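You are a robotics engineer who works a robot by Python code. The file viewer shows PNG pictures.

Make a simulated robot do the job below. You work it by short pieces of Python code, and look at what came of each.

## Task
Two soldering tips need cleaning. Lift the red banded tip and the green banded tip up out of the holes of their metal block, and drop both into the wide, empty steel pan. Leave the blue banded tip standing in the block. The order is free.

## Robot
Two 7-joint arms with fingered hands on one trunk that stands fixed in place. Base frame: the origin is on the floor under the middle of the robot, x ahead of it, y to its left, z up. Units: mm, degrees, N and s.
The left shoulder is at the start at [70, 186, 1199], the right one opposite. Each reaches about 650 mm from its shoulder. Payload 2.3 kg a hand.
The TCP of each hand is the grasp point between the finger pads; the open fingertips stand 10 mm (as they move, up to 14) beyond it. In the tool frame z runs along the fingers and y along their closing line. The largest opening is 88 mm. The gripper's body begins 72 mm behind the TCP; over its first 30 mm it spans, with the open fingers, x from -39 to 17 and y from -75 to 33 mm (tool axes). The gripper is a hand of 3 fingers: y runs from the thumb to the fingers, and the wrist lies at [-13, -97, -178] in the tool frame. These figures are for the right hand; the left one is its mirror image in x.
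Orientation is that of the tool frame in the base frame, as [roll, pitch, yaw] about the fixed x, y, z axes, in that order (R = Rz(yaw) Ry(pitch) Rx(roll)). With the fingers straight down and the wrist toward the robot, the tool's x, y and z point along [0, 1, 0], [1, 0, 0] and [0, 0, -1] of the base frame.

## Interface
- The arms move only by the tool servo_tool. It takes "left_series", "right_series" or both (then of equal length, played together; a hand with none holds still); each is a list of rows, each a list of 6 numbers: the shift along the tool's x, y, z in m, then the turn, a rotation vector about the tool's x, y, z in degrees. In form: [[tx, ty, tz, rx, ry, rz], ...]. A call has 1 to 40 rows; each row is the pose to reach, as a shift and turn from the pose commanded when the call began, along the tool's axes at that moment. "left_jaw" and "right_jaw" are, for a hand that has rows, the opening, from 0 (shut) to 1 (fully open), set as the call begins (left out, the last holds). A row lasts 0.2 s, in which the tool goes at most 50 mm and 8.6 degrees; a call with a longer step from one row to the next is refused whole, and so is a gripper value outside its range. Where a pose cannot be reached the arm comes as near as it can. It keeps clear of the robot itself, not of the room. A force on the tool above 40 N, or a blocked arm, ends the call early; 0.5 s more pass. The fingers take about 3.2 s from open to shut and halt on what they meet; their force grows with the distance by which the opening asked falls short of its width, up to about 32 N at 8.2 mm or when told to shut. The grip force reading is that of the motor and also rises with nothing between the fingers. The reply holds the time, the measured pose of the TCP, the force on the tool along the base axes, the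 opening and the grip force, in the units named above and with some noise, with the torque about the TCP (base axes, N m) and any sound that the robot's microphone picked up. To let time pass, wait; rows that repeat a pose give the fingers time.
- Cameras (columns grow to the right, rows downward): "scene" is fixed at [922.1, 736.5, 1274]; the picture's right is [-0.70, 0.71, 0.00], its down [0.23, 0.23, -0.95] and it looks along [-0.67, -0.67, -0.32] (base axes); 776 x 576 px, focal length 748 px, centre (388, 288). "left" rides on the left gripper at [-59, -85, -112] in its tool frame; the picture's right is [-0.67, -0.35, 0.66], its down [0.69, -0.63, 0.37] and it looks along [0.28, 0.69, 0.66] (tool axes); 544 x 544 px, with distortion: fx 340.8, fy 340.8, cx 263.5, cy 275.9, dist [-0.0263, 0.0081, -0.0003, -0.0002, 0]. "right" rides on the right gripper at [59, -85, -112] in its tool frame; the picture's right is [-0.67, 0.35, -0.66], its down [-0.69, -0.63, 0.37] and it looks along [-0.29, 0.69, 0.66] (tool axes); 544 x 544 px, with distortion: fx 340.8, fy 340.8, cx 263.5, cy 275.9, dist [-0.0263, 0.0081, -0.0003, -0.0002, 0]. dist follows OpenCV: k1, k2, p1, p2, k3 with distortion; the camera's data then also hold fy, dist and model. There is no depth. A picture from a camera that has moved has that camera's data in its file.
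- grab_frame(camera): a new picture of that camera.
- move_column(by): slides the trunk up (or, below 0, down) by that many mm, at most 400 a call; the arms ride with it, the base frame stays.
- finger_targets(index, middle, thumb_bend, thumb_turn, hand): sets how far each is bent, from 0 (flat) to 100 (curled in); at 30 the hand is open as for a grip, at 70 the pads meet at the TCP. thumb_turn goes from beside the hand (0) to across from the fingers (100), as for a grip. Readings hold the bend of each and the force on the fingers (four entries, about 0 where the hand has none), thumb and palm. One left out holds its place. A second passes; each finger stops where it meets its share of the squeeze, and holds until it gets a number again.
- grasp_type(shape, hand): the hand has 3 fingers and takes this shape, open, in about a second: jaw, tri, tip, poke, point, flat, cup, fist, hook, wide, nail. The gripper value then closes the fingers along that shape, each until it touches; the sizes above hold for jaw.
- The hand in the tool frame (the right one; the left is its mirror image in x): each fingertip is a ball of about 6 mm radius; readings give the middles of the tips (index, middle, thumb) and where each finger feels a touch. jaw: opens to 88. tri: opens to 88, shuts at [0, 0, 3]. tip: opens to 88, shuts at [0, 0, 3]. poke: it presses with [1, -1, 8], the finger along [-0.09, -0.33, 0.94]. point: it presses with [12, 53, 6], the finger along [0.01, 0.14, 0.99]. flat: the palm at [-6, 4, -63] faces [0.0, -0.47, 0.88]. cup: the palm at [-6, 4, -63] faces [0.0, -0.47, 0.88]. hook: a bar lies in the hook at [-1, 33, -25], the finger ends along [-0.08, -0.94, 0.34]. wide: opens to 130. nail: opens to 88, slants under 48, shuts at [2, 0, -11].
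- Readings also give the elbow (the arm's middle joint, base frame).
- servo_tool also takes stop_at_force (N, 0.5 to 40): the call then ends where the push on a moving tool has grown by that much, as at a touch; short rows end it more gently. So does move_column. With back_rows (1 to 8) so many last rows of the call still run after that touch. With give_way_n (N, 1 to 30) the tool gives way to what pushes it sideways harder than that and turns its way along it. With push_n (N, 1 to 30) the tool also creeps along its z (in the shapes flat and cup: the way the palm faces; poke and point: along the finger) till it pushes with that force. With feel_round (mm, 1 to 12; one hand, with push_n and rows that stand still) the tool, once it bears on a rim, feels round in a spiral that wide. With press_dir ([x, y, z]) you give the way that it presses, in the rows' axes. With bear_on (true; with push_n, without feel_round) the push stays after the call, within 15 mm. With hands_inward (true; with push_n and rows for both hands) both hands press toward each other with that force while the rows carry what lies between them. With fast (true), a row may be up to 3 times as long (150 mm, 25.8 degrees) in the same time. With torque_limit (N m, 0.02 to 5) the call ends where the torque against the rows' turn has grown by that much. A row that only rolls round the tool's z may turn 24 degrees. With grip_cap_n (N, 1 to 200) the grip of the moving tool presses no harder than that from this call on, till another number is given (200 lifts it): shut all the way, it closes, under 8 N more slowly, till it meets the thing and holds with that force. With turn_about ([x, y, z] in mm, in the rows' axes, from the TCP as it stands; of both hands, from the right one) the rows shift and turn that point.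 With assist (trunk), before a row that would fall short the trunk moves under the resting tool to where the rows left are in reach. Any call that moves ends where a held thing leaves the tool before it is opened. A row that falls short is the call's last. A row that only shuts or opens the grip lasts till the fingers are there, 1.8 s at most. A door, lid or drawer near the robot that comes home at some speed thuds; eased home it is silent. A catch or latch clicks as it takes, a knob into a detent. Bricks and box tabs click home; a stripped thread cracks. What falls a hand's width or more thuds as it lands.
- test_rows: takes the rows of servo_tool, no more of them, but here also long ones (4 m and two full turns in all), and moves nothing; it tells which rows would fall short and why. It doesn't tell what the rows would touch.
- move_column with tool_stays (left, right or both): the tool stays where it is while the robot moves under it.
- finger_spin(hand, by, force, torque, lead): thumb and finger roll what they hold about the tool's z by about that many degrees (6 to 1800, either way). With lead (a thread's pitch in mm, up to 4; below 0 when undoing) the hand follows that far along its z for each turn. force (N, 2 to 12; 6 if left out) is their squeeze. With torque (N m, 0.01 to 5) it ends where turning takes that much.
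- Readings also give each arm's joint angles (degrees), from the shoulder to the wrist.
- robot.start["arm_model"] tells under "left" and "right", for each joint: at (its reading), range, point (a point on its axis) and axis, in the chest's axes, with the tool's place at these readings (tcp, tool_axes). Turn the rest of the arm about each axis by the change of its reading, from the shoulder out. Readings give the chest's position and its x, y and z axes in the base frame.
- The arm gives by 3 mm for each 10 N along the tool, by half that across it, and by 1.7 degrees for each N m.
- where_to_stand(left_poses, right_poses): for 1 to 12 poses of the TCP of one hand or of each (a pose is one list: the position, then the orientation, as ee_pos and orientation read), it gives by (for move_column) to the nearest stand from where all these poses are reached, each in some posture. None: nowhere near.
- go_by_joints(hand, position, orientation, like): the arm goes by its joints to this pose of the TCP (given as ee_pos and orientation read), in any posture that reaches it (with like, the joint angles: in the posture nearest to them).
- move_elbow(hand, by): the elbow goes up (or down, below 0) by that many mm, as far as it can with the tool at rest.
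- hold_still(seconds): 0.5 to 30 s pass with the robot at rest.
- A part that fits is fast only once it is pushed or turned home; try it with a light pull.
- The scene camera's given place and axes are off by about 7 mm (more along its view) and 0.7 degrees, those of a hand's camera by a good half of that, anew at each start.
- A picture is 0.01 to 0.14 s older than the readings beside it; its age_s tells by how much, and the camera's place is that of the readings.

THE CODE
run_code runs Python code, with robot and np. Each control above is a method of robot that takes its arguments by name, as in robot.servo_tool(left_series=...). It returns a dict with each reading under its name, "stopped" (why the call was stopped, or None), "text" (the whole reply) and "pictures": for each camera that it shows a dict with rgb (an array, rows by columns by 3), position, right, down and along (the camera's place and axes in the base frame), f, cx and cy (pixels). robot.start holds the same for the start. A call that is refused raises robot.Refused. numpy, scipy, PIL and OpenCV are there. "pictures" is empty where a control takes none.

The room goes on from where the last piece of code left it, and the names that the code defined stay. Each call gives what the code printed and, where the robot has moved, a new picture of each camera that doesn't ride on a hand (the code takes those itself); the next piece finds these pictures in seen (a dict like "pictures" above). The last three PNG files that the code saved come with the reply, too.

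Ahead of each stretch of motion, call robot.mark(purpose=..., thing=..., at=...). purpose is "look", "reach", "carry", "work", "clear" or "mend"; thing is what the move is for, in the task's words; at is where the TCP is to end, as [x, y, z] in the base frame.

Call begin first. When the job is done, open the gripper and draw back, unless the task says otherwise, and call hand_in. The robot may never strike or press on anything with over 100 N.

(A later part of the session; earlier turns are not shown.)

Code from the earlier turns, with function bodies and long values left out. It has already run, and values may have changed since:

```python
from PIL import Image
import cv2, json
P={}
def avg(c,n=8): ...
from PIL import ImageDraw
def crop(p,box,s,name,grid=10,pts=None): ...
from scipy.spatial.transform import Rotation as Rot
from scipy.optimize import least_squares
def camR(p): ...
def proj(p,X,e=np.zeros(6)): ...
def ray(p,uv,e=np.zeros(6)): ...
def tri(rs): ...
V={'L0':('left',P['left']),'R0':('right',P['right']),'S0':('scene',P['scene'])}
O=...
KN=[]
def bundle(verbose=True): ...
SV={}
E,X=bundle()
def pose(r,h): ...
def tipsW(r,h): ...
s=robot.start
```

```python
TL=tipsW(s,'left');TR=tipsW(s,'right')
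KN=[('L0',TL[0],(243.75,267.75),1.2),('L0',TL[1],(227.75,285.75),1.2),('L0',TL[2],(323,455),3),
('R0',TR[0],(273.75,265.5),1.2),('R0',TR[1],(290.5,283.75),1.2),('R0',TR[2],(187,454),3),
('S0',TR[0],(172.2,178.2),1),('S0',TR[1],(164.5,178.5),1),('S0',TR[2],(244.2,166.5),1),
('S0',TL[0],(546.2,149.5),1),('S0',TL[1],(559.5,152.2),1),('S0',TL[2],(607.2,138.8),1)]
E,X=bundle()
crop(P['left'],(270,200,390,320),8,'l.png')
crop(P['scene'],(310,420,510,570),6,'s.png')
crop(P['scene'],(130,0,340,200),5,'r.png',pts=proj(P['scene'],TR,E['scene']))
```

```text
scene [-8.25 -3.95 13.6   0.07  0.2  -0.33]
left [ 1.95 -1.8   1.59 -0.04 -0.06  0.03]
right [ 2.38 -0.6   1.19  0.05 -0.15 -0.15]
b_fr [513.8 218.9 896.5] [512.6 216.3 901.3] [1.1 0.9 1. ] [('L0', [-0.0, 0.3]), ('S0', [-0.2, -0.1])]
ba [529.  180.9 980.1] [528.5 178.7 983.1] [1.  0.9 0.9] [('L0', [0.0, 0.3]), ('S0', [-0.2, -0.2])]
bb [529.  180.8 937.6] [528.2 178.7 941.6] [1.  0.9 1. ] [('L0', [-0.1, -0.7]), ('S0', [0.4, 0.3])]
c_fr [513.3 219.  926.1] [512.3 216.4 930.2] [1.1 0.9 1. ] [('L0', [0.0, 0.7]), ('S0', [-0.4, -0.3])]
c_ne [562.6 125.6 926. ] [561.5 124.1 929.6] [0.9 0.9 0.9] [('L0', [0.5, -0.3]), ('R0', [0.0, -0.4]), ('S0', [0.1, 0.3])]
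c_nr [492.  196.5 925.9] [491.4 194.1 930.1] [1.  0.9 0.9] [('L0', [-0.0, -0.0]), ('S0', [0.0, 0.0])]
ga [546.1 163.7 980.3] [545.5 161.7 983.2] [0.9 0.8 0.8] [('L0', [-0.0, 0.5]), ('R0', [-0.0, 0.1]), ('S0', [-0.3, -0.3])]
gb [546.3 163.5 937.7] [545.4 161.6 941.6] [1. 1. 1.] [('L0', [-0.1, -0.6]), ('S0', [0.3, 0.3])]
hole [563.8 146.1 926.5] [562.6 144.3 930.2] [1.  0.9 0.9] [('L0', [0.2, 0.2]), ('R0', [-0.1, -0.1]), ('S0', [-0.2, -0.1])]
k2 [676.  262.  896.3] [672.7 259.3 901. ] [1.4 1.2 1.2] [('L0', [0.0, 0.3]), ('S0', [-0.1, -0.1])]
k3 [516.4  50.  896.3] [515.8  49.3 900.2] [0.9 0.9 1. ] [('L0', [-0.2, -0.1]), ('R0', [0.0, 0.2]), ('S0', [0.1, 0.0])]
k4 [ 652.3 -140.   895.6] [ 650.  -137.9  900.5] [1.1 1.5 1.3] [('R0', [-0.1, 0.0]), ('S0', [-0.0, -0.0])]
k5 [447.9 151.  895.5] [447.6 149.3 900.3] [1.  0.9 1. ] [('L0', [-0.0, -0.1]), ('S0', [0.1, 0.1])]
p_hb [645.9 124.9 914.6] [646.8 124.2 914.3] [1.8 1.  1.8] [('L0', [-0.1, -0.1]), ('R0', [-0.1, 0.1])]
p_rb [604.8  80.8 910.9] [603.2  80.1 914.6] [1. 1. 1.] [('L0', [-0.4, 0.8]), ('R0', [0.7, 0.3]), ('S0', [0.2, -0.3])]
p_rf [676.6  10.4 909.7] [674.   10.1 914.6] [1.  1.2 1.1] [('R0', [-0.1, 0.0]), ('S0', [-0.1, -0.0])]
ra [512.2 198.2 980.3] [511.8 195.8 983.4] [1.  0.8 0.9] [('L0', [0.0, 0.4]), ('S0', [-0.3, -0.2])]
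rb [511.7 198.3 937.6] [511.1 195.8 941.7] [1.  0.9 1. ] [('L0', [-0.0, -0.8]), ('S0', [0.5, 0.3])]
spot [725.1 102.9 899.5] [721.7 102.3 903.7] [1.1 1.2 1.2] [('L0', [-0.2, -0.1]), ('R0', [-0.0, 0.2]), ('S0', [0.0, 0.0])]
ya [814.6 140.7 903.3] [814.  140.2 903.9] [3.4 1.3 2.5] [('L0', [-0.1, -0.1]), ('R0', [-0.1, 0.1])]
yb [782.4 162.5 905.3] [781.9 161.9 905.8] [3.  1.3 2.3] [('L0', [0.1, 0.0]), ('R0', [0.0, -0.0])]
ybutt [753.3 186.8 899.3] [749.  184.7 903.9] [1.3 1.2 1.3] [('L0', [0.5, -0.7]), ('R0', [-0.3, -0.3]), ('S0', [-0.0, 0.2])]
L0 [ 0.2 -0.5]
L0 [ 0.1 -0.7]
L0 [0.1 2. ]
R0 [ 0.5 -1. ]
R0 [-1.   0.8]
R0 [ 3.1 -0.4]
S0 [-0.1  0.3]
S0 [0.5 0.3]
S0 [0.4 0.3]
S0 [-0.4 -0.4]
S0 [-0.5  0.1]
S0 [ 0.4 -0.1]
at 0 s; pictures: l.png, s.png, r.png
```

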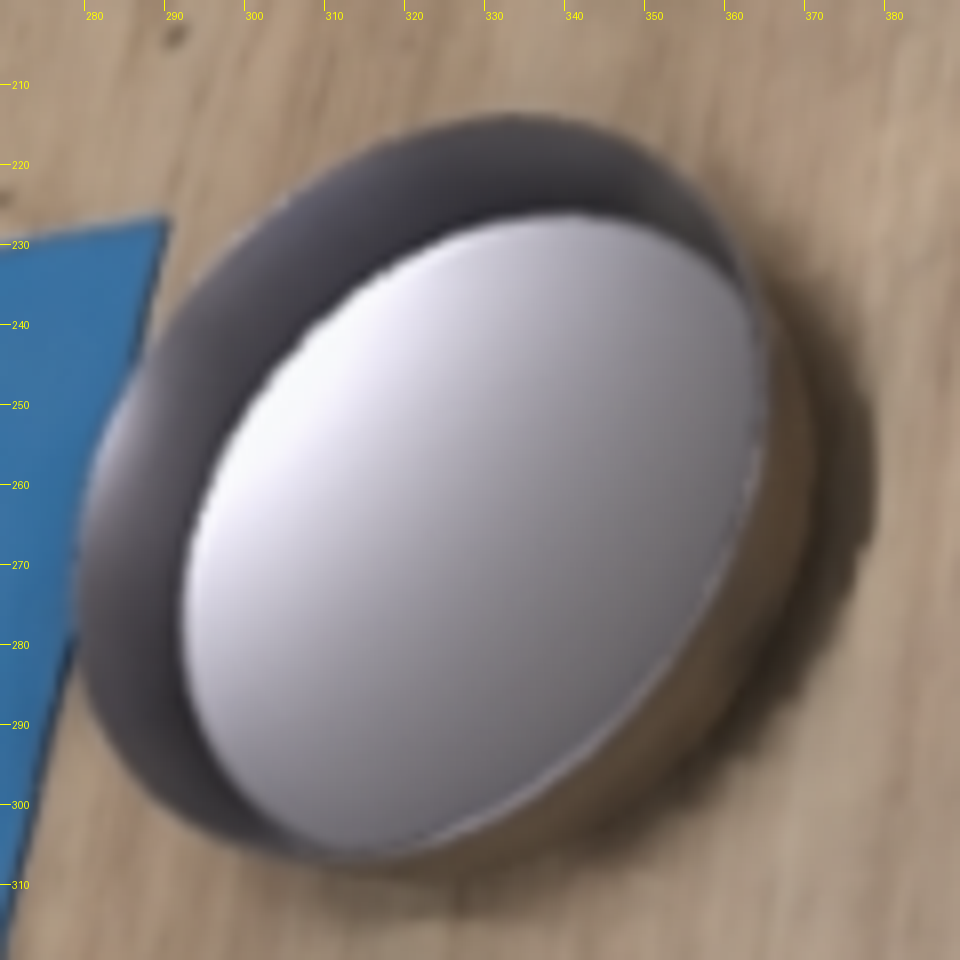

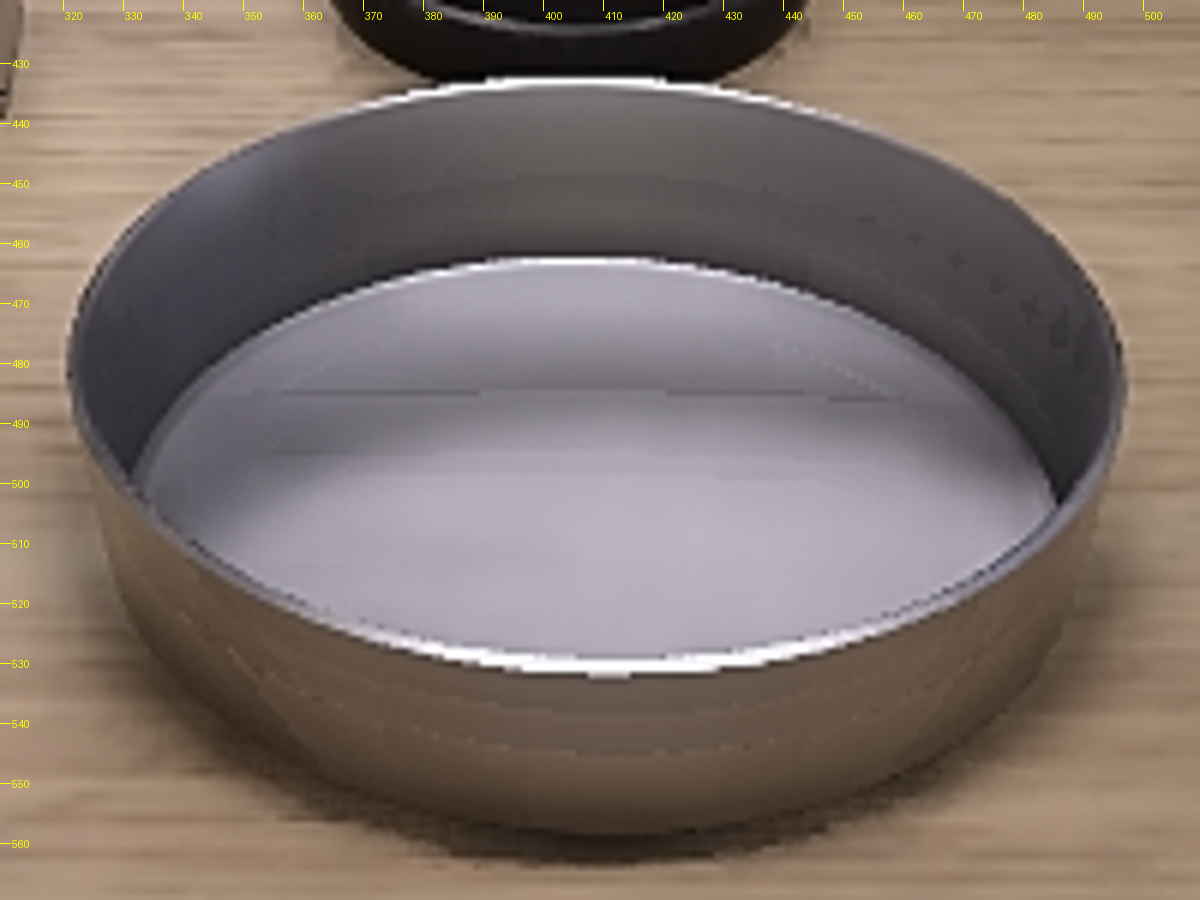

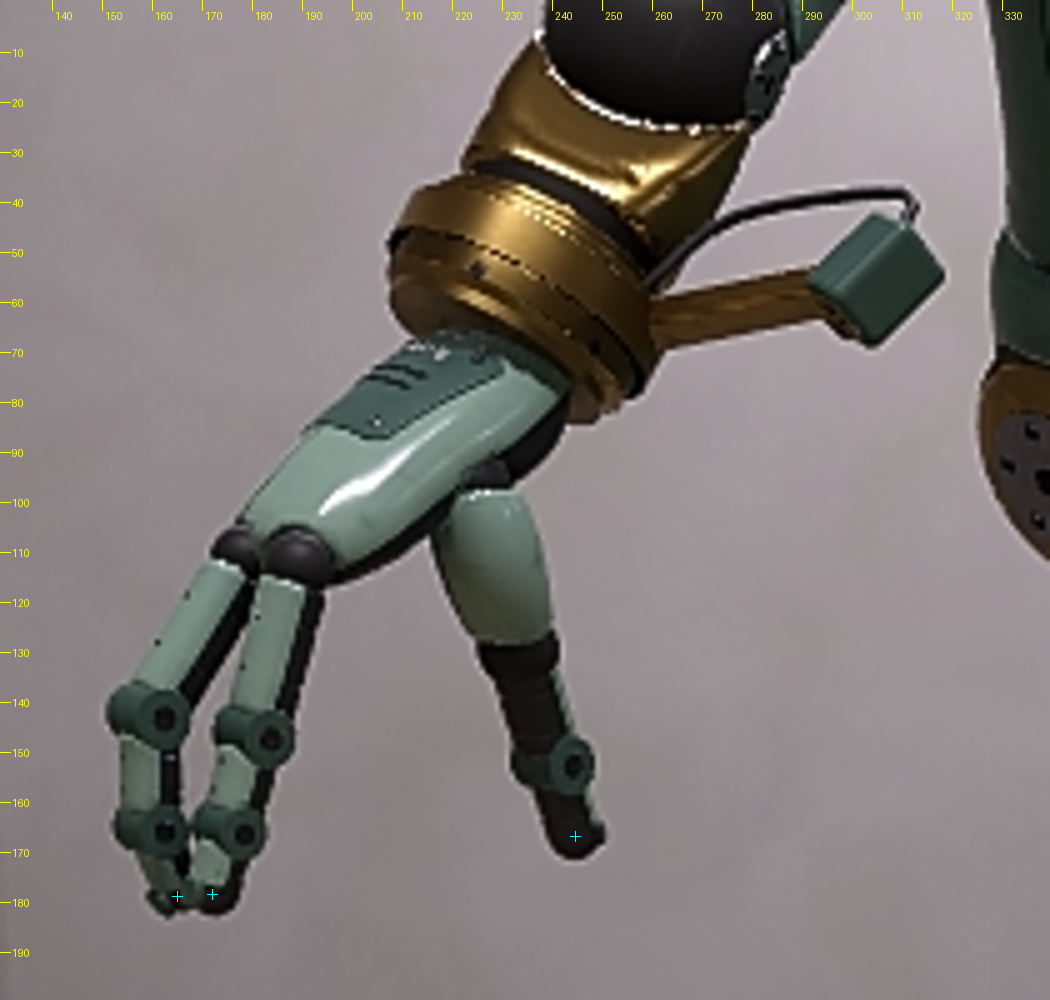

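```python
def onz(p,uv,z,e):
    c,d=ray(p,uv,e); return c+d*(z-c[2])/d[2]
Ls=[(320-50+x/8-.5,200+y/8-.5) for x,y in [(515,114),(290,192),(140,372),(75,590),(150,790),(350,860),(560,772),(720,572),(768,380),(700,195)]]
Ss=[(310+x/6-.5,420+y/6-.5) for x,y in [(575,76),(250,143),(67,365),(250,597),(610,677),(950,605),(1128,385),(950,160)]]
def f(q):
    return [np.linalg.norm(onz(P['left'],u,q[2],E['left'])[:2]-q[:2])-q[3] for u in Ls]+[np.linalg.norm(onz(P['scene'],u,q[2],E['scene'])[:2]-q[:2])-q[3] for u in Ss]
r=least_squares(f,[550,390,930,70]);print('pan',r.x,np.round(r.fun,1)); PAN=r.x
def t2(l,s_): return tri([ray(P['left'],l,E['left']),ray(P['scene'],s_,E['scene'])]).round(0)
print('stamp knob',t2((340,144),(215.5,420)))
print('fixture top far corner',t2((291,364),(590,443)))
print('fixture hinge',t2((273,376),(617,402)))
print('fixture handle',t2((397,436),(600,305)))
print('lamp',t2((152,420),(745,95)))
print('pan floor edge',onz(P['scene'],(406,462.5),902,E['scene']))
def Ryaw(yaw,tilt=0): return Rot.from_euler('xyz',[180,0,yaw],degrees=True).as_matrix()@Rot.from_rotvec([0,np.radians(tilt),0]).as_matrix()
def rows_from(p0,R0,poses):
    return [list(R0.T@(np.array(p)-p0)/1000)+list(Rot.from_matrix(R0.T@R).as_rotvec(degrees=True)) for p,R in poses]
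p0,R0=pose(s,'left')
G=Ryaw(135)
print(Ryaw(135,-30))
t=robot.test_rows(left_series=rows_from(p0,R0,[((511,196,1020),G),((511,196,960),G),((511,196,1020),G),((PAN[0],PAN[1],1010),Ryaw(135,-30)),((PAN[0],PAN[1],955),Ryaw(135,-30)),((PAN[0],PAN[1],1010),Ryaw(135,-30)),((545,162,1020),G),((545,162,960),G)]))
print(t['text'])
```

```text
pan [526.94963607 359.6607455  931.06606679  71.70643577] [-0.1  0.8 -1.4 -0.6 -1.1 -0.5 -0.5 -0.6 -0.1 -0.7  0.9  0.1 -0.2  0.5
  1.   0.6  0.9  0.9]
stamp knob [622. 226. 968.]
fixture top far corner [413. 459. 957.]
fixture hinge [395. 469. 991.]
fixture handle [ 268.  377. 1020.]
lamp [ 293.  464. 1206.]
pan floor edge [478.26081936 311.68671985 902.        ]
[[-6.12372436e-01  7.07106781e-01  3.53553391e-01]
 [ 6.12372436e-01  7.07106781e-01 -3.53553391e-01]
 [-5.00000000e-01  1.22464680e-16 -8.66025404e-01]]
left hand would fall short: row 1, 2, 3, 4, 7, 8 (row 1: joint 2, 6 at its end (1 is at the shoulder); short by 203.0 mm and 29.0 degrees; another posture of the arm reaches the last pose; with assist the robot looks for a place from which the rows are in reach)
left fingertips at the last pose, as now bent (base frame): [[582.0, 191.0, 958.0], [572.0, 202.0, 957.0], [508.0, 125.0, 959.0]]
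at 0 s; pictures: scene
```

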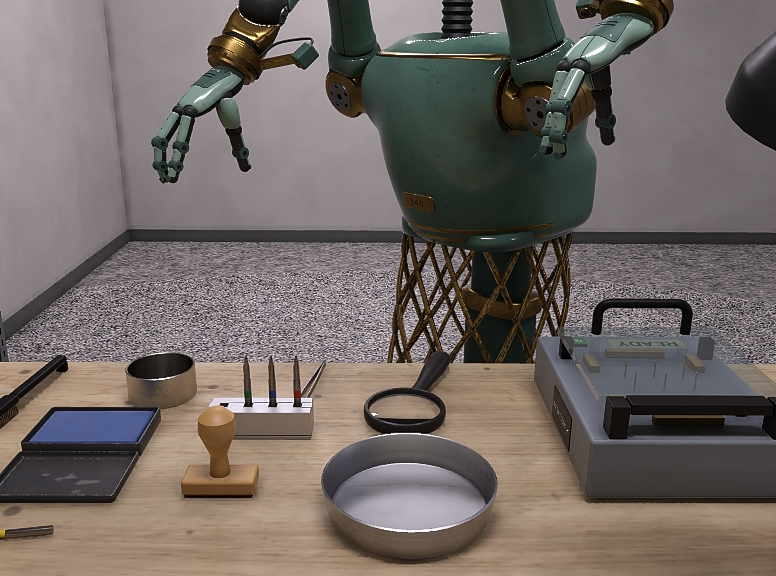

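```python
AM=robot.start['arm_model']
def fk(h,q,chest=None):
    m=AM[h]; C=np.array(s['chest position'] if chest is None else chest); A=np.array(s['chest axes']).T
    R=np.eye(3); t=np.zeros(3); pts=[]
    for i in range(7):
        a=np.array(m['axis'][i]); a=a/np.linalg.norm(a); p=np.array(m['point'][i])
        pts.append(C+A@(R@p+t))
        Ri=Rot.from_rotvec(a*np.radians(q[i]-m['at'][i])).as_matrix()
        t=t+R@(p-Ri@p); R=R@Ri
    return C+A@(R@np.array(m['tcp'])+t), A@R@np.array(m['tool_axes']).T, np.array(pts)
def ik(h,p,Rt,q0,chest=None,w=0.003):
    rg=np.array(AM[h]['range'])
    def f(q):
        pp,RR,_=fk(h,q,chest); return np.r_[pp-p,3*Rot.from_matrix(Rt.T@RR).as_rotvec(degrees=True),w*(q-q0)]
    r=least_squares(f,np.clip(q0,rg[:,0]+1.1,rg[:,1]-1.1),bounds=(rg[:,0]+1,rg[:,1]-1),max_nfev=60)
    return r.x,np.linalg.norm(r.fun[:6])
for h in ['left','right']:
    print(fk(h,AM[h]['at'])[0])
print('lamp base',onz(P['left'],(155,408),915,E['left']))
for z in [1150,1200,1225,1250]: print('lamp shade',onz(P['scene'],(770,90),z,E['scene']))
rng=np.random.default_rng(0)
for h in ['left','right']:
  for nm,p,R in [('red',(511,196,1020),G),('pan',(527,360,960),G)]:
    print(h,nm)
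    rg=np.array(AM[h]['range'])
    for k in range(8):
        q0=np.array(AM[h]['at']) if k==0 else rng.uniform(rg[:,0],rg[:,1])
        q,e=ik(h,np.array(p),R,q0)
        if e<2 or k==0: print('  ',q.round(0),round(e,1),fk(h,q)[2][3].round(0))
p0,R0=pose(s,'right')
t=robot.test_rows(right_series=rows_from(p0,R0,[((511,196,1020),G),((511,196,960),G),((511,196,1020),G),((PAN[0],PAN[1]-20,1010),Ryaw(135,30)),((PAN[0],PAN[1]-20,955),Ryaw(135,30)),((PAN[0],PAN[1]-20,1010),Ryaw(135,30)),((545,162,1020),G),((545,162,960),G)]))
print(t['text'])
```

```text
[ 283.80373  349.7843  1181.73701]
[ 448.6542   -30.54784 1127.31142]
lamp base [560.50175396 777.35286875 915.        ]
lamp shade [-1162.01378271    29.22770138  1150.        ]
lamp shade [-319.18415535  309.41907168 1200.        ]
lamp shade [ 102.23065833  449.51475683 1225.        ]
lamp shade [ 523.64547201  589.61044198 1250.        ]
left red
   [128. -11.  -2.  79. -41. -32.  87.] 0.0 [ 259.  142. 1320.]
   [ 87.  30.  95.  79.  50.  95. -88.] 0.0 [ 278.  281. 1189.]
   [ 113.   23.   50.   79. -101.  -71.  103.] 0.0 [ 275.  258. 1271.]
   [ 80.  29. 105.  79.  42.  99. -93.] 0.0 [ 278.  278. 1169.]
left pan
   [112.  16.  -5.  61. -50. -23.  70.] 0.0 [ 281.  253. 1258.]
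   [ 107.    2.  -31.   61. -163.   18. -154.] 0.0 [ 293.  207. 1247.]
   [ 111.   24.   10.   61.  107.   31. -101.] 0.0 [ 273.  278. 1253.]
   [106.  36.  34.  61.  84.  44. -99.] 0.0 [ 260.  310. 1233.]
   [  87.   45.   79.   61. -122.  -62.   74.] 0.0 [ 245.  334. 1184.]
right red
   [  87.  -22.   90.   32. -102.  -44.   14.] 38.4 [ 272.  -78. 1189.]
right pan
   [  72.  -22.   90.   43. -137.  -25.   42.] 159.5 [ 263.  -79. 1136.]
right hand would fall short: row 1, 2, 3, 4, 5, 6, 7, 8 (row 1: joint 2 at its end (1 is at the shoulder); short by 63.0 mm and 12.0 degrees; no clear posture reaches the last pose from here; with assist the robot looks for a place from which the rows are in reach)
right fingertips at the last pose, as now bent (base frame): [[574.0, 198.0, 959.0], [585.0, 189.0, 958.0], [508.0, 125.0, 960.0]]
at 0 s; pictures: scene
```

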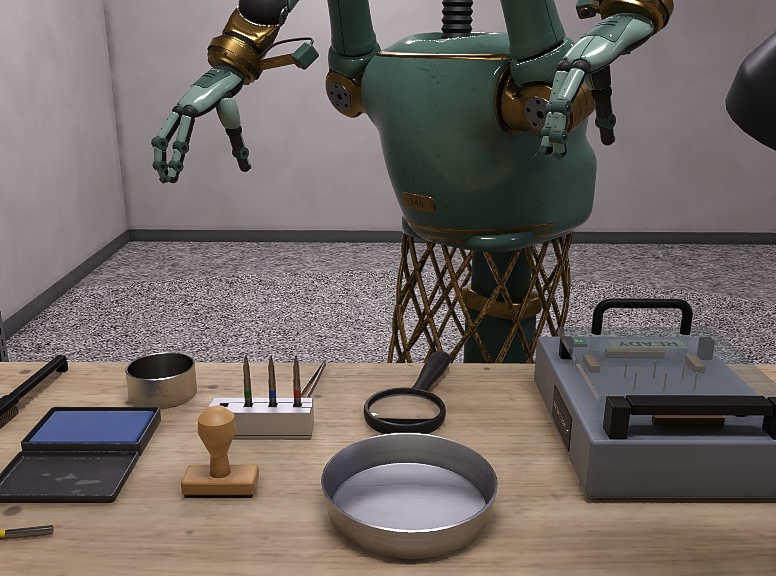

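```python
from scipy.spatial.transform import Slerp
def ease(n): 
    t=np.arange(1,n+1)/n; return 0.5-0.5*np.cos(np.pi*t)
def line(pa,Ra,pb,Rb,n):
    sl=Slerp([0,1],Rot.from_matrix([Ra,Rb])); return [(np.array(pa)+(np.array(pb)-np.array(pa))*u,sl(min(u,1)).as_matrix()) for u in ease(n)]
p0,R0=pose(s,'left')
for n in (14,24):
    t=robot.test_rows(left_series=rows_from(p0,R0,line(p0,R0,(513,194,1020),G,n)))
    print(n,t['text'])
qa=np.array(AM['left']['at'])
for q3 in [-10,0,10,20,30,40]:
    q,e=ik('left',np.array((513,194,1030)),G,np.array([125,0,q3,79,-60,-40,87]),w=np.array([.001,.001,1,.001,.001,.001,.001]))
    print(q.round(0),round(e,2),fk('left',q)[2][3].round(0))
    print('   ',[fk('left',qa+(q-qa)*u)[0].round(0).tolist() for u in np.linspace(0,1,7)])
print(robot.where_to_stand(left_poses=[[511,196,1020,180,0,135],[511,196,960,180,0,135],[545,162,1020,180,0,135],[545,162,960,180,0,135],[527,360,960,180,0,135]])['text'])
```

```text
14 left hand would fall short: row 6, 7, 8, 9, 10, 11, 12, 13, 14 (row 6: joint 2, 6 at its end (1 is at the shoulder); short by 12.0 mm and 2.0 degrees; another posture of the arm reaches the last pose; with assist the robot looks for a place from which the rows are in reach)
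left fingertips at the last pose, as now bent (base frame): [[550.0, 223.0, 1018.0], [541.0, 234.0, 1017.0], [476.0, 157.0, 1019.0]]
24 left hand would fall short: row 10, 11, 12, 13, 14, 15, 16, 17, 18, 19, 20, 21, 22, 23, 24 (row 10: joint 2, 6 at its end (1 is at the shoulder); short by 10.0 mm and 1.0 degrees; another posture of the arm reaches the last pose; with assist the robot looks for a place from which the rows are in reach)
left fingertips at the last pose, as now bent (base frame): [[550.0, 223.0, 1018.0], [541.0, 234.0, 1017.0], [476.0, 157.0, 1019.0]]
[129. -18. -10.  78. -22. -31.  74.] 0.0 [ 254.  121. 1318.]
    [[284.0, 350.0, 1182.0], [368.0, 377.0, 1187.0], [446.0, 377.0, 1190.0], [505.0, 357.0, 1180.0], [537.0, 321.0, 1147.0], [541.0, 269.0, 1093.0], [513.0, 194.0, 1030.0]]
[129. -10.   0.  78. -42. -35.  86.] 0.0 [ 258.  146. 1324.]
    [[284.0, 350.0, 1182.0], [363.0, 374.0, 1174.0], [439.0, 371.0, 1165.0], [498.0, 348.0, 1148.0], [532.0, 310.0, 1118.0], [538.0, 259.0, 1076.0], [513.0, 194.0, 1030.0]]
[129.  -3.  10.  78. -59. -41.  95.] 0.0 [ 261.  172. 1324.]
    [[284.0, 350.0, 1182.0], [358.0, 372.0, 1162.0], [432.0, 367.0, 1142.0], [491.0, 340.0, 1118.0], [526.0, 300.0, 1091.0], [533.0, 251.0, 1059.0], [513.0, 194.0, 1030.0]]
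[127.   5.  20.  78. -72. -49. 100.] 0.0 [ 265.  198. 1318.]
    [[284.0, 350.0, 1182.0], [355.0, 371.0, 1150.0], [427.0, 363.0, 1120.0], [486.0, 333.0, 1091.0], [521.0, 289.0, 1066.0], [530.0, 242.0, 1045.0], [513.0, 194.0, 1030.0]]
[124.  11.  30.  78. -82. -57. 102.] 0.0 [ 269.  221. 1307.]
    [[284.0, 350.0, 1182.0], [353.0, 369.0, 1139.0], [423.0, 358.0, 1098.0], [481.0, 323.0, 1065.0], [517.0, 276.0, 1043.0], [527.0, 232.0, 1032.0], [513.0, 194.0, 1030.0]]
[120.  17.  40.  78. -91. -64. 102.] 0.0 [ 272.  239. 1293.]
    [[284.0, 350.0, 1182.0], [351.0, 367.0, 1128.0], [420.0, 351.0, 1078.0], [478.0, 310.0, 1040.0], [514.0, 260.0, 1022.0], [526.0, 219.0, 1020.0], [513.0, 194.0, 1030.0]]
by: 0.0
at 0 s; pictures: scene
```

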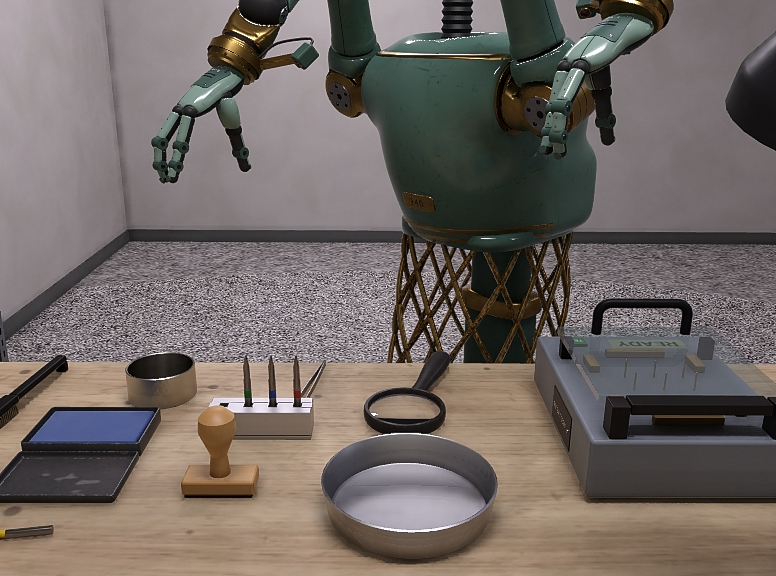

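```python
def show(r,h='left'):
    print('t',r['t'],'stopped',r['stopped'])
    for k in r:
        if k.startswith(h) or k.startswith('chest p') or 'sound' in k: print(' ',k,r[k])
robot.mark(purpose='reach',thing='red banded tip',at=[513,194,960])
r=robot.go_by_joints(hand='left',position=[513,194,1050],orientation=[180,0,135],like=[130,7,23,76,-75,-52,100])
print(r['text'])
P['L1']=avg('left',6); P['S1']=avg('scene',4); r1=r
names=['ga','ba','ra','gb','bb','rb','hole','c_ne','c_nr','c_fr']
crop(P['L1'],(0,0,544,544),2,'l.png',grid=50,pts=proj(P['L1'],np.array([X[n] for n in names]),E['left']))
print(proj(P['L1'],np.array([X[n] for n in names]),E['left']))
```

```text
t: 3.5
left_ee_pos: [514.0, 194.0, 1050.1]
left_orientation: [-179.9, -0.2, 135.0]
left_wrist_force: [-0.2, 0.1, -0.4]
left_moment: [0.01, -0.03, 0.0]
left_grip_width: 87.6
left_grasp_force: 0.1
left_shape: jaw
left_bend: [30.0, 30.0, 30.0, 97.0]
left_finger forces: [0.0, 0.0, 0.0, 0.0, 0.0, 0.0]
left_fingertips: [[-5.3, 49.4, 2.0], [9.2, 50.4, 3.2], [-0.1, -50.6, 0.8]]
left_joint angles: [129.9, 8.6, 25.2, 80.9, -75.0, -54.3, 99.4]
left_elbow: [259.4, 212.3, 1329.6]
right_ee_pos: [454.6, -28.7, 1125.1]
right_orientation: [-179.9, 0.0, 90.0]
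right_wrist_force: [-0.5, -0.8, 0.1]
right_moment: [0.02, -0.02, 0.01]
right_grip_width: 87.5
right_grasp_force: 0.2
right_shape: jaw
right_bend: [30.0, 30.0, 30.0, 97.0]
right_finger forces: [0.0, 0.0, 0.1, 0.0, 0.0, 0.1]
right_fingertips: [[5.9, 49.5, 1.6], [-9.1, 49.9, 3.9], [-0.1, -50.5, 0.9]]
right_joint angles: [158.8, -17.5, 18.8, 94.5, -16.2, -26.7, 38.9]
right_elbow: [169.5, -111.6, 1392.4]
trunk travel left (down, up): [-757.0, 83.0]
chest position: [7.8, 0.7, 1198.5]
chest axes: [[1.0, 0.0, -0.0053], [0.0, 1.0, -0.0012], [0.0053, 0.0012, 1.0]]
[[410.84322202 317.53380464]
 [376.55221205 346.1736063 ]
 [344.15596481 372.03180746]
 [436.05692508 337.02319156]
 [405.11364957 361.41481446]
 [375.8963023  384.28189111]
 [473.99281848 316.22626959]
 [514.00894444 319.74569537]
 [381.97712862 417.97438605]
 [356.05028422 379.937158  ]]
at 4 s; pictures: scene, l.png
```

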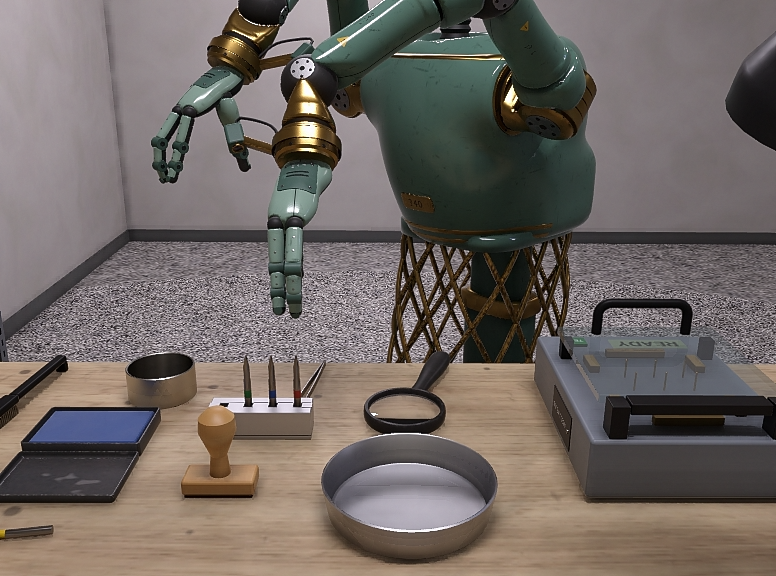

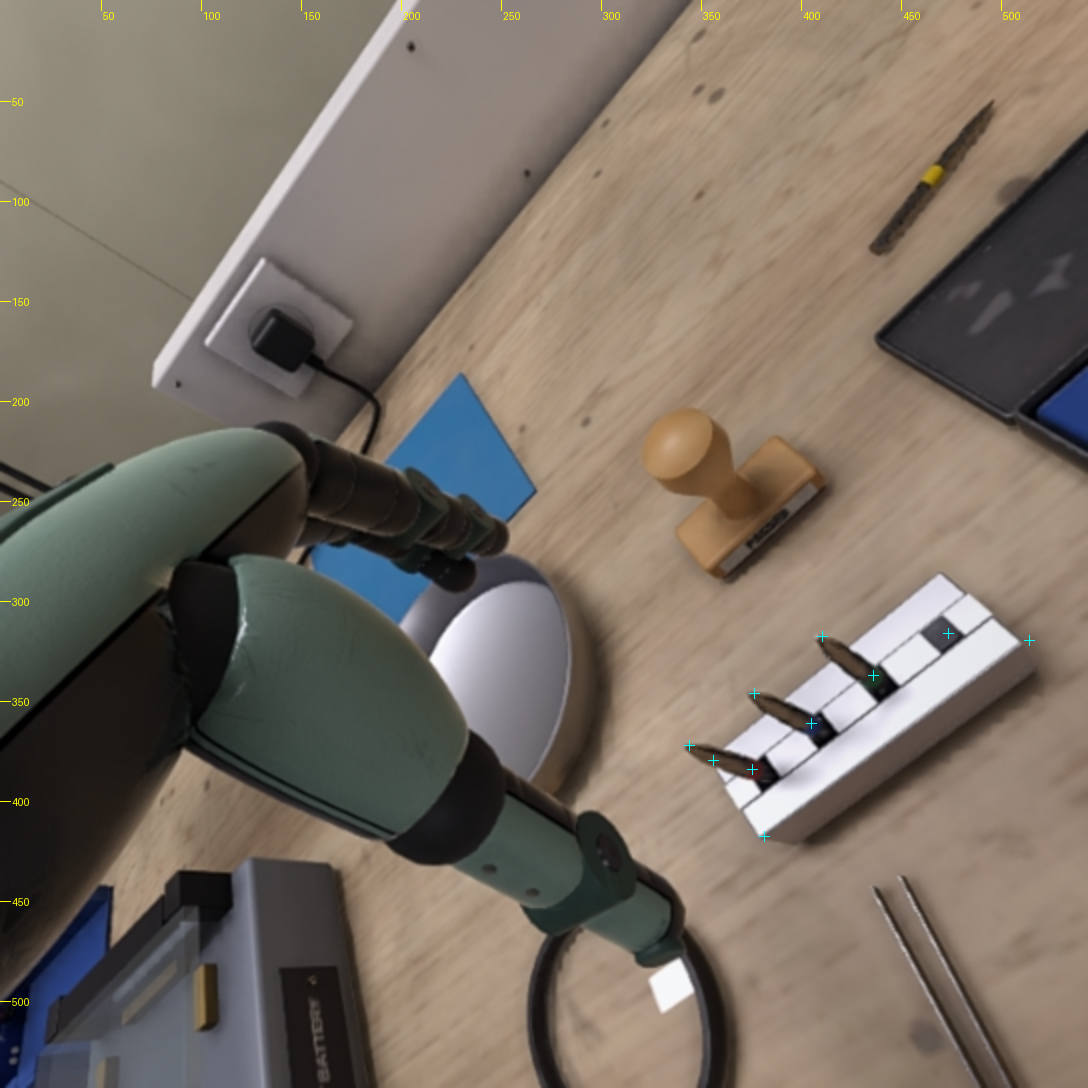

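```python
crop(P['L1'],(330,270,530,430),6,'l.png')
crop(P['S1'],(230,280,330,420),8,'s.png',pts=proj(P['S1'],tipsW(r1,'left'),E['scene']))
print(proj(P['S1'],tipsW(r1,'left'),E['scene']))
for i in range(4):
    rr=robot.grab_frame(camera='left'); print(rr['pictures']['left']['position'],rr['pictures']['left']['along'], rr.get('left_ee_pos'))
print(P['L1']['position'])
```

```text
[[276.9403073  309.70458115]
 [293.59329262 311.42959182]
 [295.84963518 273.49827218]]
[ 494.    92.3 1162.8] [ 0.2894  0.6944 -0.6588] None
[ 494.    92.3 1162.8] [ 0.2894  0.6944 -0.6588] None
[ 494.    92.3 1162.8] [ 0.2894  0.6944 -0.6588] None
[ 494.    92.3 1162.8] [ 0.2894  0.6944 -0.6588] None
[ 494.    92.3 1162.8]
at 4 s; pictures: l.png, s.png
```

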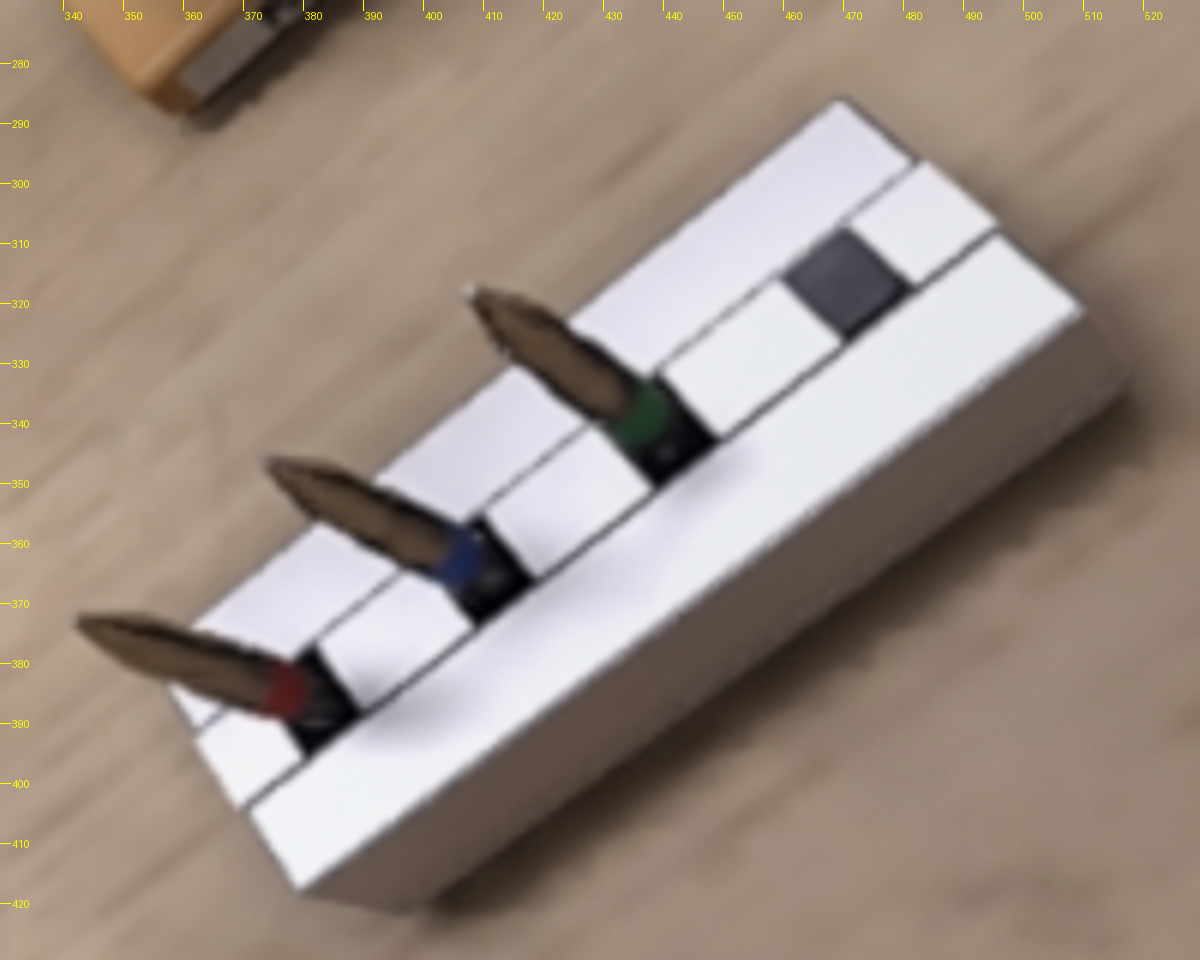

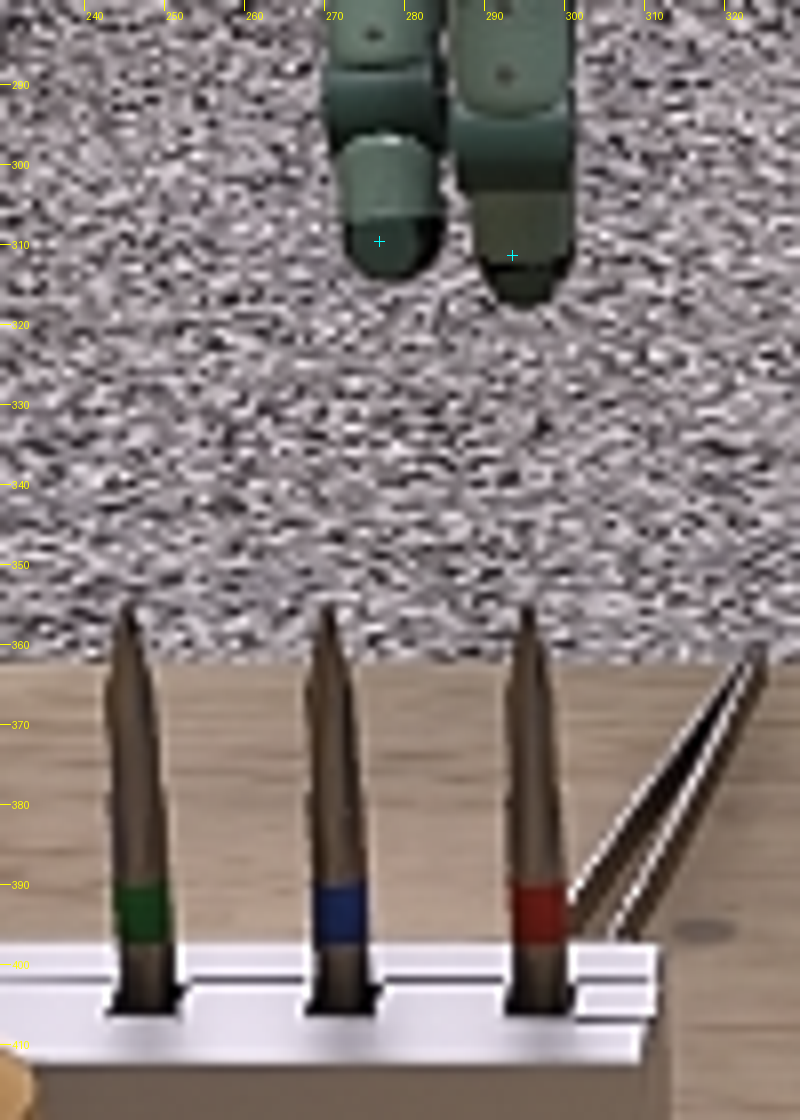

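```python
V['L1']=('left',P['L1']); SV['L1']=0.8
O['L1']=dict(ga=(407.7,317.8),ba=(373.7,346.3),ra=(341.8,372.8),hole=(470.5,316.7),c_ne=(510.5,321.2),c_nr=(379.2,418),yb=(466,87.5),ybutt=(437.5,124.5),ya=(496,50))
T1=tipsW(r1,'left')
KN+=[('S0',T1[0],(278.5,308.5),.8),('S0',T1[1],(294.9,312),.8)]
E,X=bundle(False); print(E)
for n in names: print(n,X[n].round(1),[ (v,(proj(V[v][1],X[n],E[V[v][0]])-O[v][n]).round(1).tolist()) for v in O if n in O[v]])
for v,x,uv,s_ in KN: print(v,(proj(V[v][1],x,E[V[v][0]])-uv).round(1))
p0,R0=pose(r1,'left')
t=robot.test_rows(left_series=rows_from(p0,R0,[((513,194,958),G),((513,194,1020),G),((PAN[0],PAN[1],1010),Ryaw(135,-30)),((PAN[0],PAN[1],955),Ryaw(135,-30)),((PAN[0],PAN[1],1010),Ryaw(135,-30)),((546,160,1020),G),((546,160,958),G),((546,160,1030),G),((PAN[0],PAN[1],1010),Ryaw(135,-30))]))
print(t['text'])
q=np.array(r1['left_joint angles'])
for yaw,tl in [(135,-30),(135,30),(115,-30),(135,0)]:
    qq,e=ik('left',np.array([PAN[0],PAN[1],955]),Ryaw(yaw,tl),q); print(yaw,tl,qq.round(0),e,fk('left',qq)[2][3:].round(0).tolist())
```

```text
{'scene': array([-10.12246933,  -2.07597314,  14.00605002,   0.22623872,
         0.34071559,  -0.38428258]), 'left': array([ 2.79726807, -2.71678846,  0.42596136, -0.24105859, -0.16910436,
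       -0.09508327]), 'right': array([ 2.83854713, -0.16879117,  1.5399324 ,  0.21701053, -0.30041425,
       -0.12616749])}
ga [545.6 162.3 983.5] [('L0', [-0.2, 0.7]), ('R0', [0.2, 0.1]), ('S0', [-0.1, -0.4]), ('L1', [0.1, 0.1])]
ba [528.5 179.1 983.4] [('L0', [-0.1, 0.4]), ('S0', [-0.1, -0.3]), ('L1', [0.2, -0.0])]
ra [511.5 195.9 983.7] [('L0', [0.1, 0.6]), ('S0', [0.0, -0.4]), ('L1', [0.3, -0.3])]
gb [545.3 161.9 941.8] [('L0', [-0.1, -0.6]), ('S0', [0.3, 0.3])]
bb [528.2 178.9 941.9] [('L0', [-0.1, -0.7]), ('S0', [0.4, 0.3])]
rb [511.  195.9 941.9] [('L0', [-0.0, -0.8]), ('S0', [0.5, 0.4])]
hole [562.5 145.  930.6] [('L0', [-0.0, 0.3]), ('R0', [-0.0, -0.1]), ('S0', [-0.0, -0.1]), ('L1', [0.3, 0.0])]
c_ne [561.1 124.6 930. ] [('L0', [0.6, -0.2]), ('R0', [-0.0, -0.3]), ('S0', [0.4, 0.2]), ('L1', [0.1, -0.4])]
c_nr [491.2 194.4 930.6] [('L0', [-0.1, 0.1]), ('S0', [0.2, -0.1]), ('L1', [0.4, -0.1])]
c_fr [512.2 216.5 930.4] [('L0', [0.0, 0.6]), ('S0', [-0.4, -0.2])]
L0 [-0.6 -0. ]
L0 [-0.6 -0.4]
L0 [-2.8  1.5]
R0 [ 0.6 -0.9]
R0 [-0.9  1. ]
R0 [2.5 0. ]
S0 [-0.3  0.4]
S0 [0.2 0.4]
S0 [0.2 0.6]
S0 [-0.1 -0.2]
S0 [-0.1  0.3]
S0 [0.4 0.4]
S0 [-1.4  1. ]
S0 [-1.1 -0.7]
every row is in reach
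left fingertips at the last pose, as now bent (base frame): [[565.0, 390.0, 1011.0], [557.0, 399.0, 1003.0], [491.0, 324.0, 1009.0]]
135 -30 [ 106.   55.   37.   75. -124.  -17.  113.] 0.001235011771935779 [[210.0, 367.0, 1219.0], [272.0, 379.0, 1186.0], [388.0, 362.0, 1103.0], [427.0, 370.0, 1065.0]]
135 30 [ 85.   9.  23.  12. -72. -65.  48.] 8.39123778385059 [[293.0, 212.0, 1156.0], [363.0, 226.0, 1157.0], [501.0, 236.0, 1116.0], [511.0, 275.0, 1078.0]]
115 -30 [ 107.   36.   -3.   57. -114.   27.  122.] 0.002926304536747394 [[251.0, 323.0, 1231.0], [306.0, 358.0, 1201.0], [397.0, 409.0, 1103.0], [436.0, 403.0, 1065.0]]
135 0 [109.  28.  18.  61. -82. -35.  82.] 0.00030259927001979143 [[269.0, 289.0, 1245.0], [335.0, 301.0, 1220.0], [449.0, 300.0, 1133.0], [473.0, 324.0, 1089.0]]
at 4 s; pictures: scene
```

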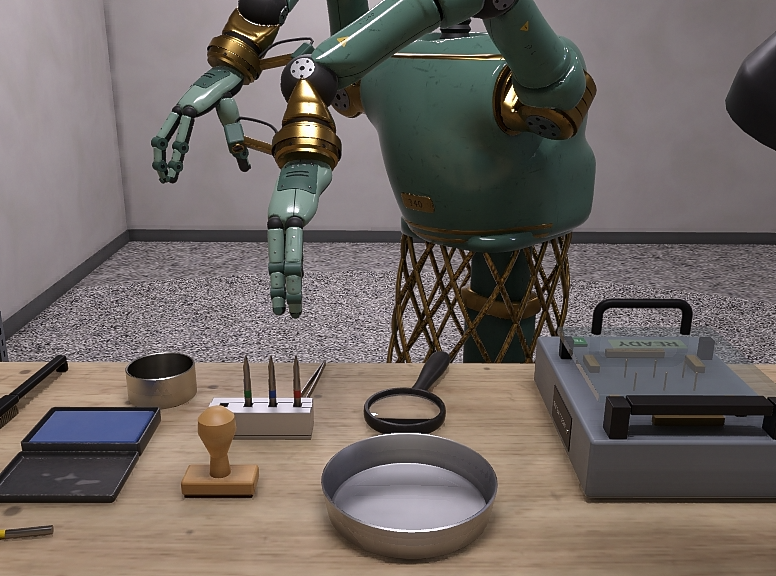

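```python
cmd=[np.array([513.5,194,1050.]),G.copy()]
def go(poses,**kw):
    global cmd
    r=robot.servo_tool(left_series=rows_from(cmd[0],cmd[1],poses),**kw)
    if r['stopped'] is None: cmd=[np.array(poses[-1][0],float),poses[-1][1]]
    else: cmd=list(pose(r,'left'))
    show(r); 
    print([l for l in r['text'].split('\n') if not l.startswith(('left_','right_','chest','trunk','t:'))])
    return r
robot.mark(purpose='reach',thing='red banded tip',at=[513,194.3,959])
r=go(line(*cmd,(513,194.3,959),G,11),left_jaw=0.3)
r2=r
P['L2']=avg('left',4); P['S2']=avg('scene',4)
pts=np.r_[tipsW(r,'left'),[X[n] for n in ['ra','ba','ga','rb']]]
crop(P['L2'],(200,200,480,440),4,'l.png',grid=20,pts=proj(P['L2'],pts,E['left']))
crop(P['S2'],(230,300,330,440),8,'s.png',pts=proj(P['S2'],pts,E['scene']))
p,R=pose(r,'left');print(R.T@(X['ra']-p))
```

```text
t 6.0 stopped None
  left_ee_pos [512.4, 193.6, 958.7]
  left_orientation [-179.9, -0.2, 135.0]
  left_wrist_force [0.4, -0.2, -0.2]
  left_moment [-0.03, 0.04, -0.02]
  left_grip_width 25.7
  left_grasp_force 0.1
  left_shape jaw
  left_bend [59.0, 57.0, 59.0, 100.0]
  left_finger forces [0.0, 0.1, 0.1, 0.1, 0.1, 0.0]
  left_fingertips [[-5.1, 18.7, 2.9], [9.0, 20.0, 3.7], [0.3, -19.8, 2.9]]
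  left_joint angles [116.3, 4.4, 19.4, 79.3, -84.4, -44.7, 113.8]
  left_elbow [282.9, 194.6, 1280.4]
  left joints allow a turn about the tool's z of [110.0, -40.0]
  chest position [5.9, 1.6, 1199.2]
["left joints allow a turn about the tool's z of: [110.0, -40.0]"]
[  2.36859926   0.94254153 -24.95916677]
at 6 s; pictures: scene, l.png, s.png
```

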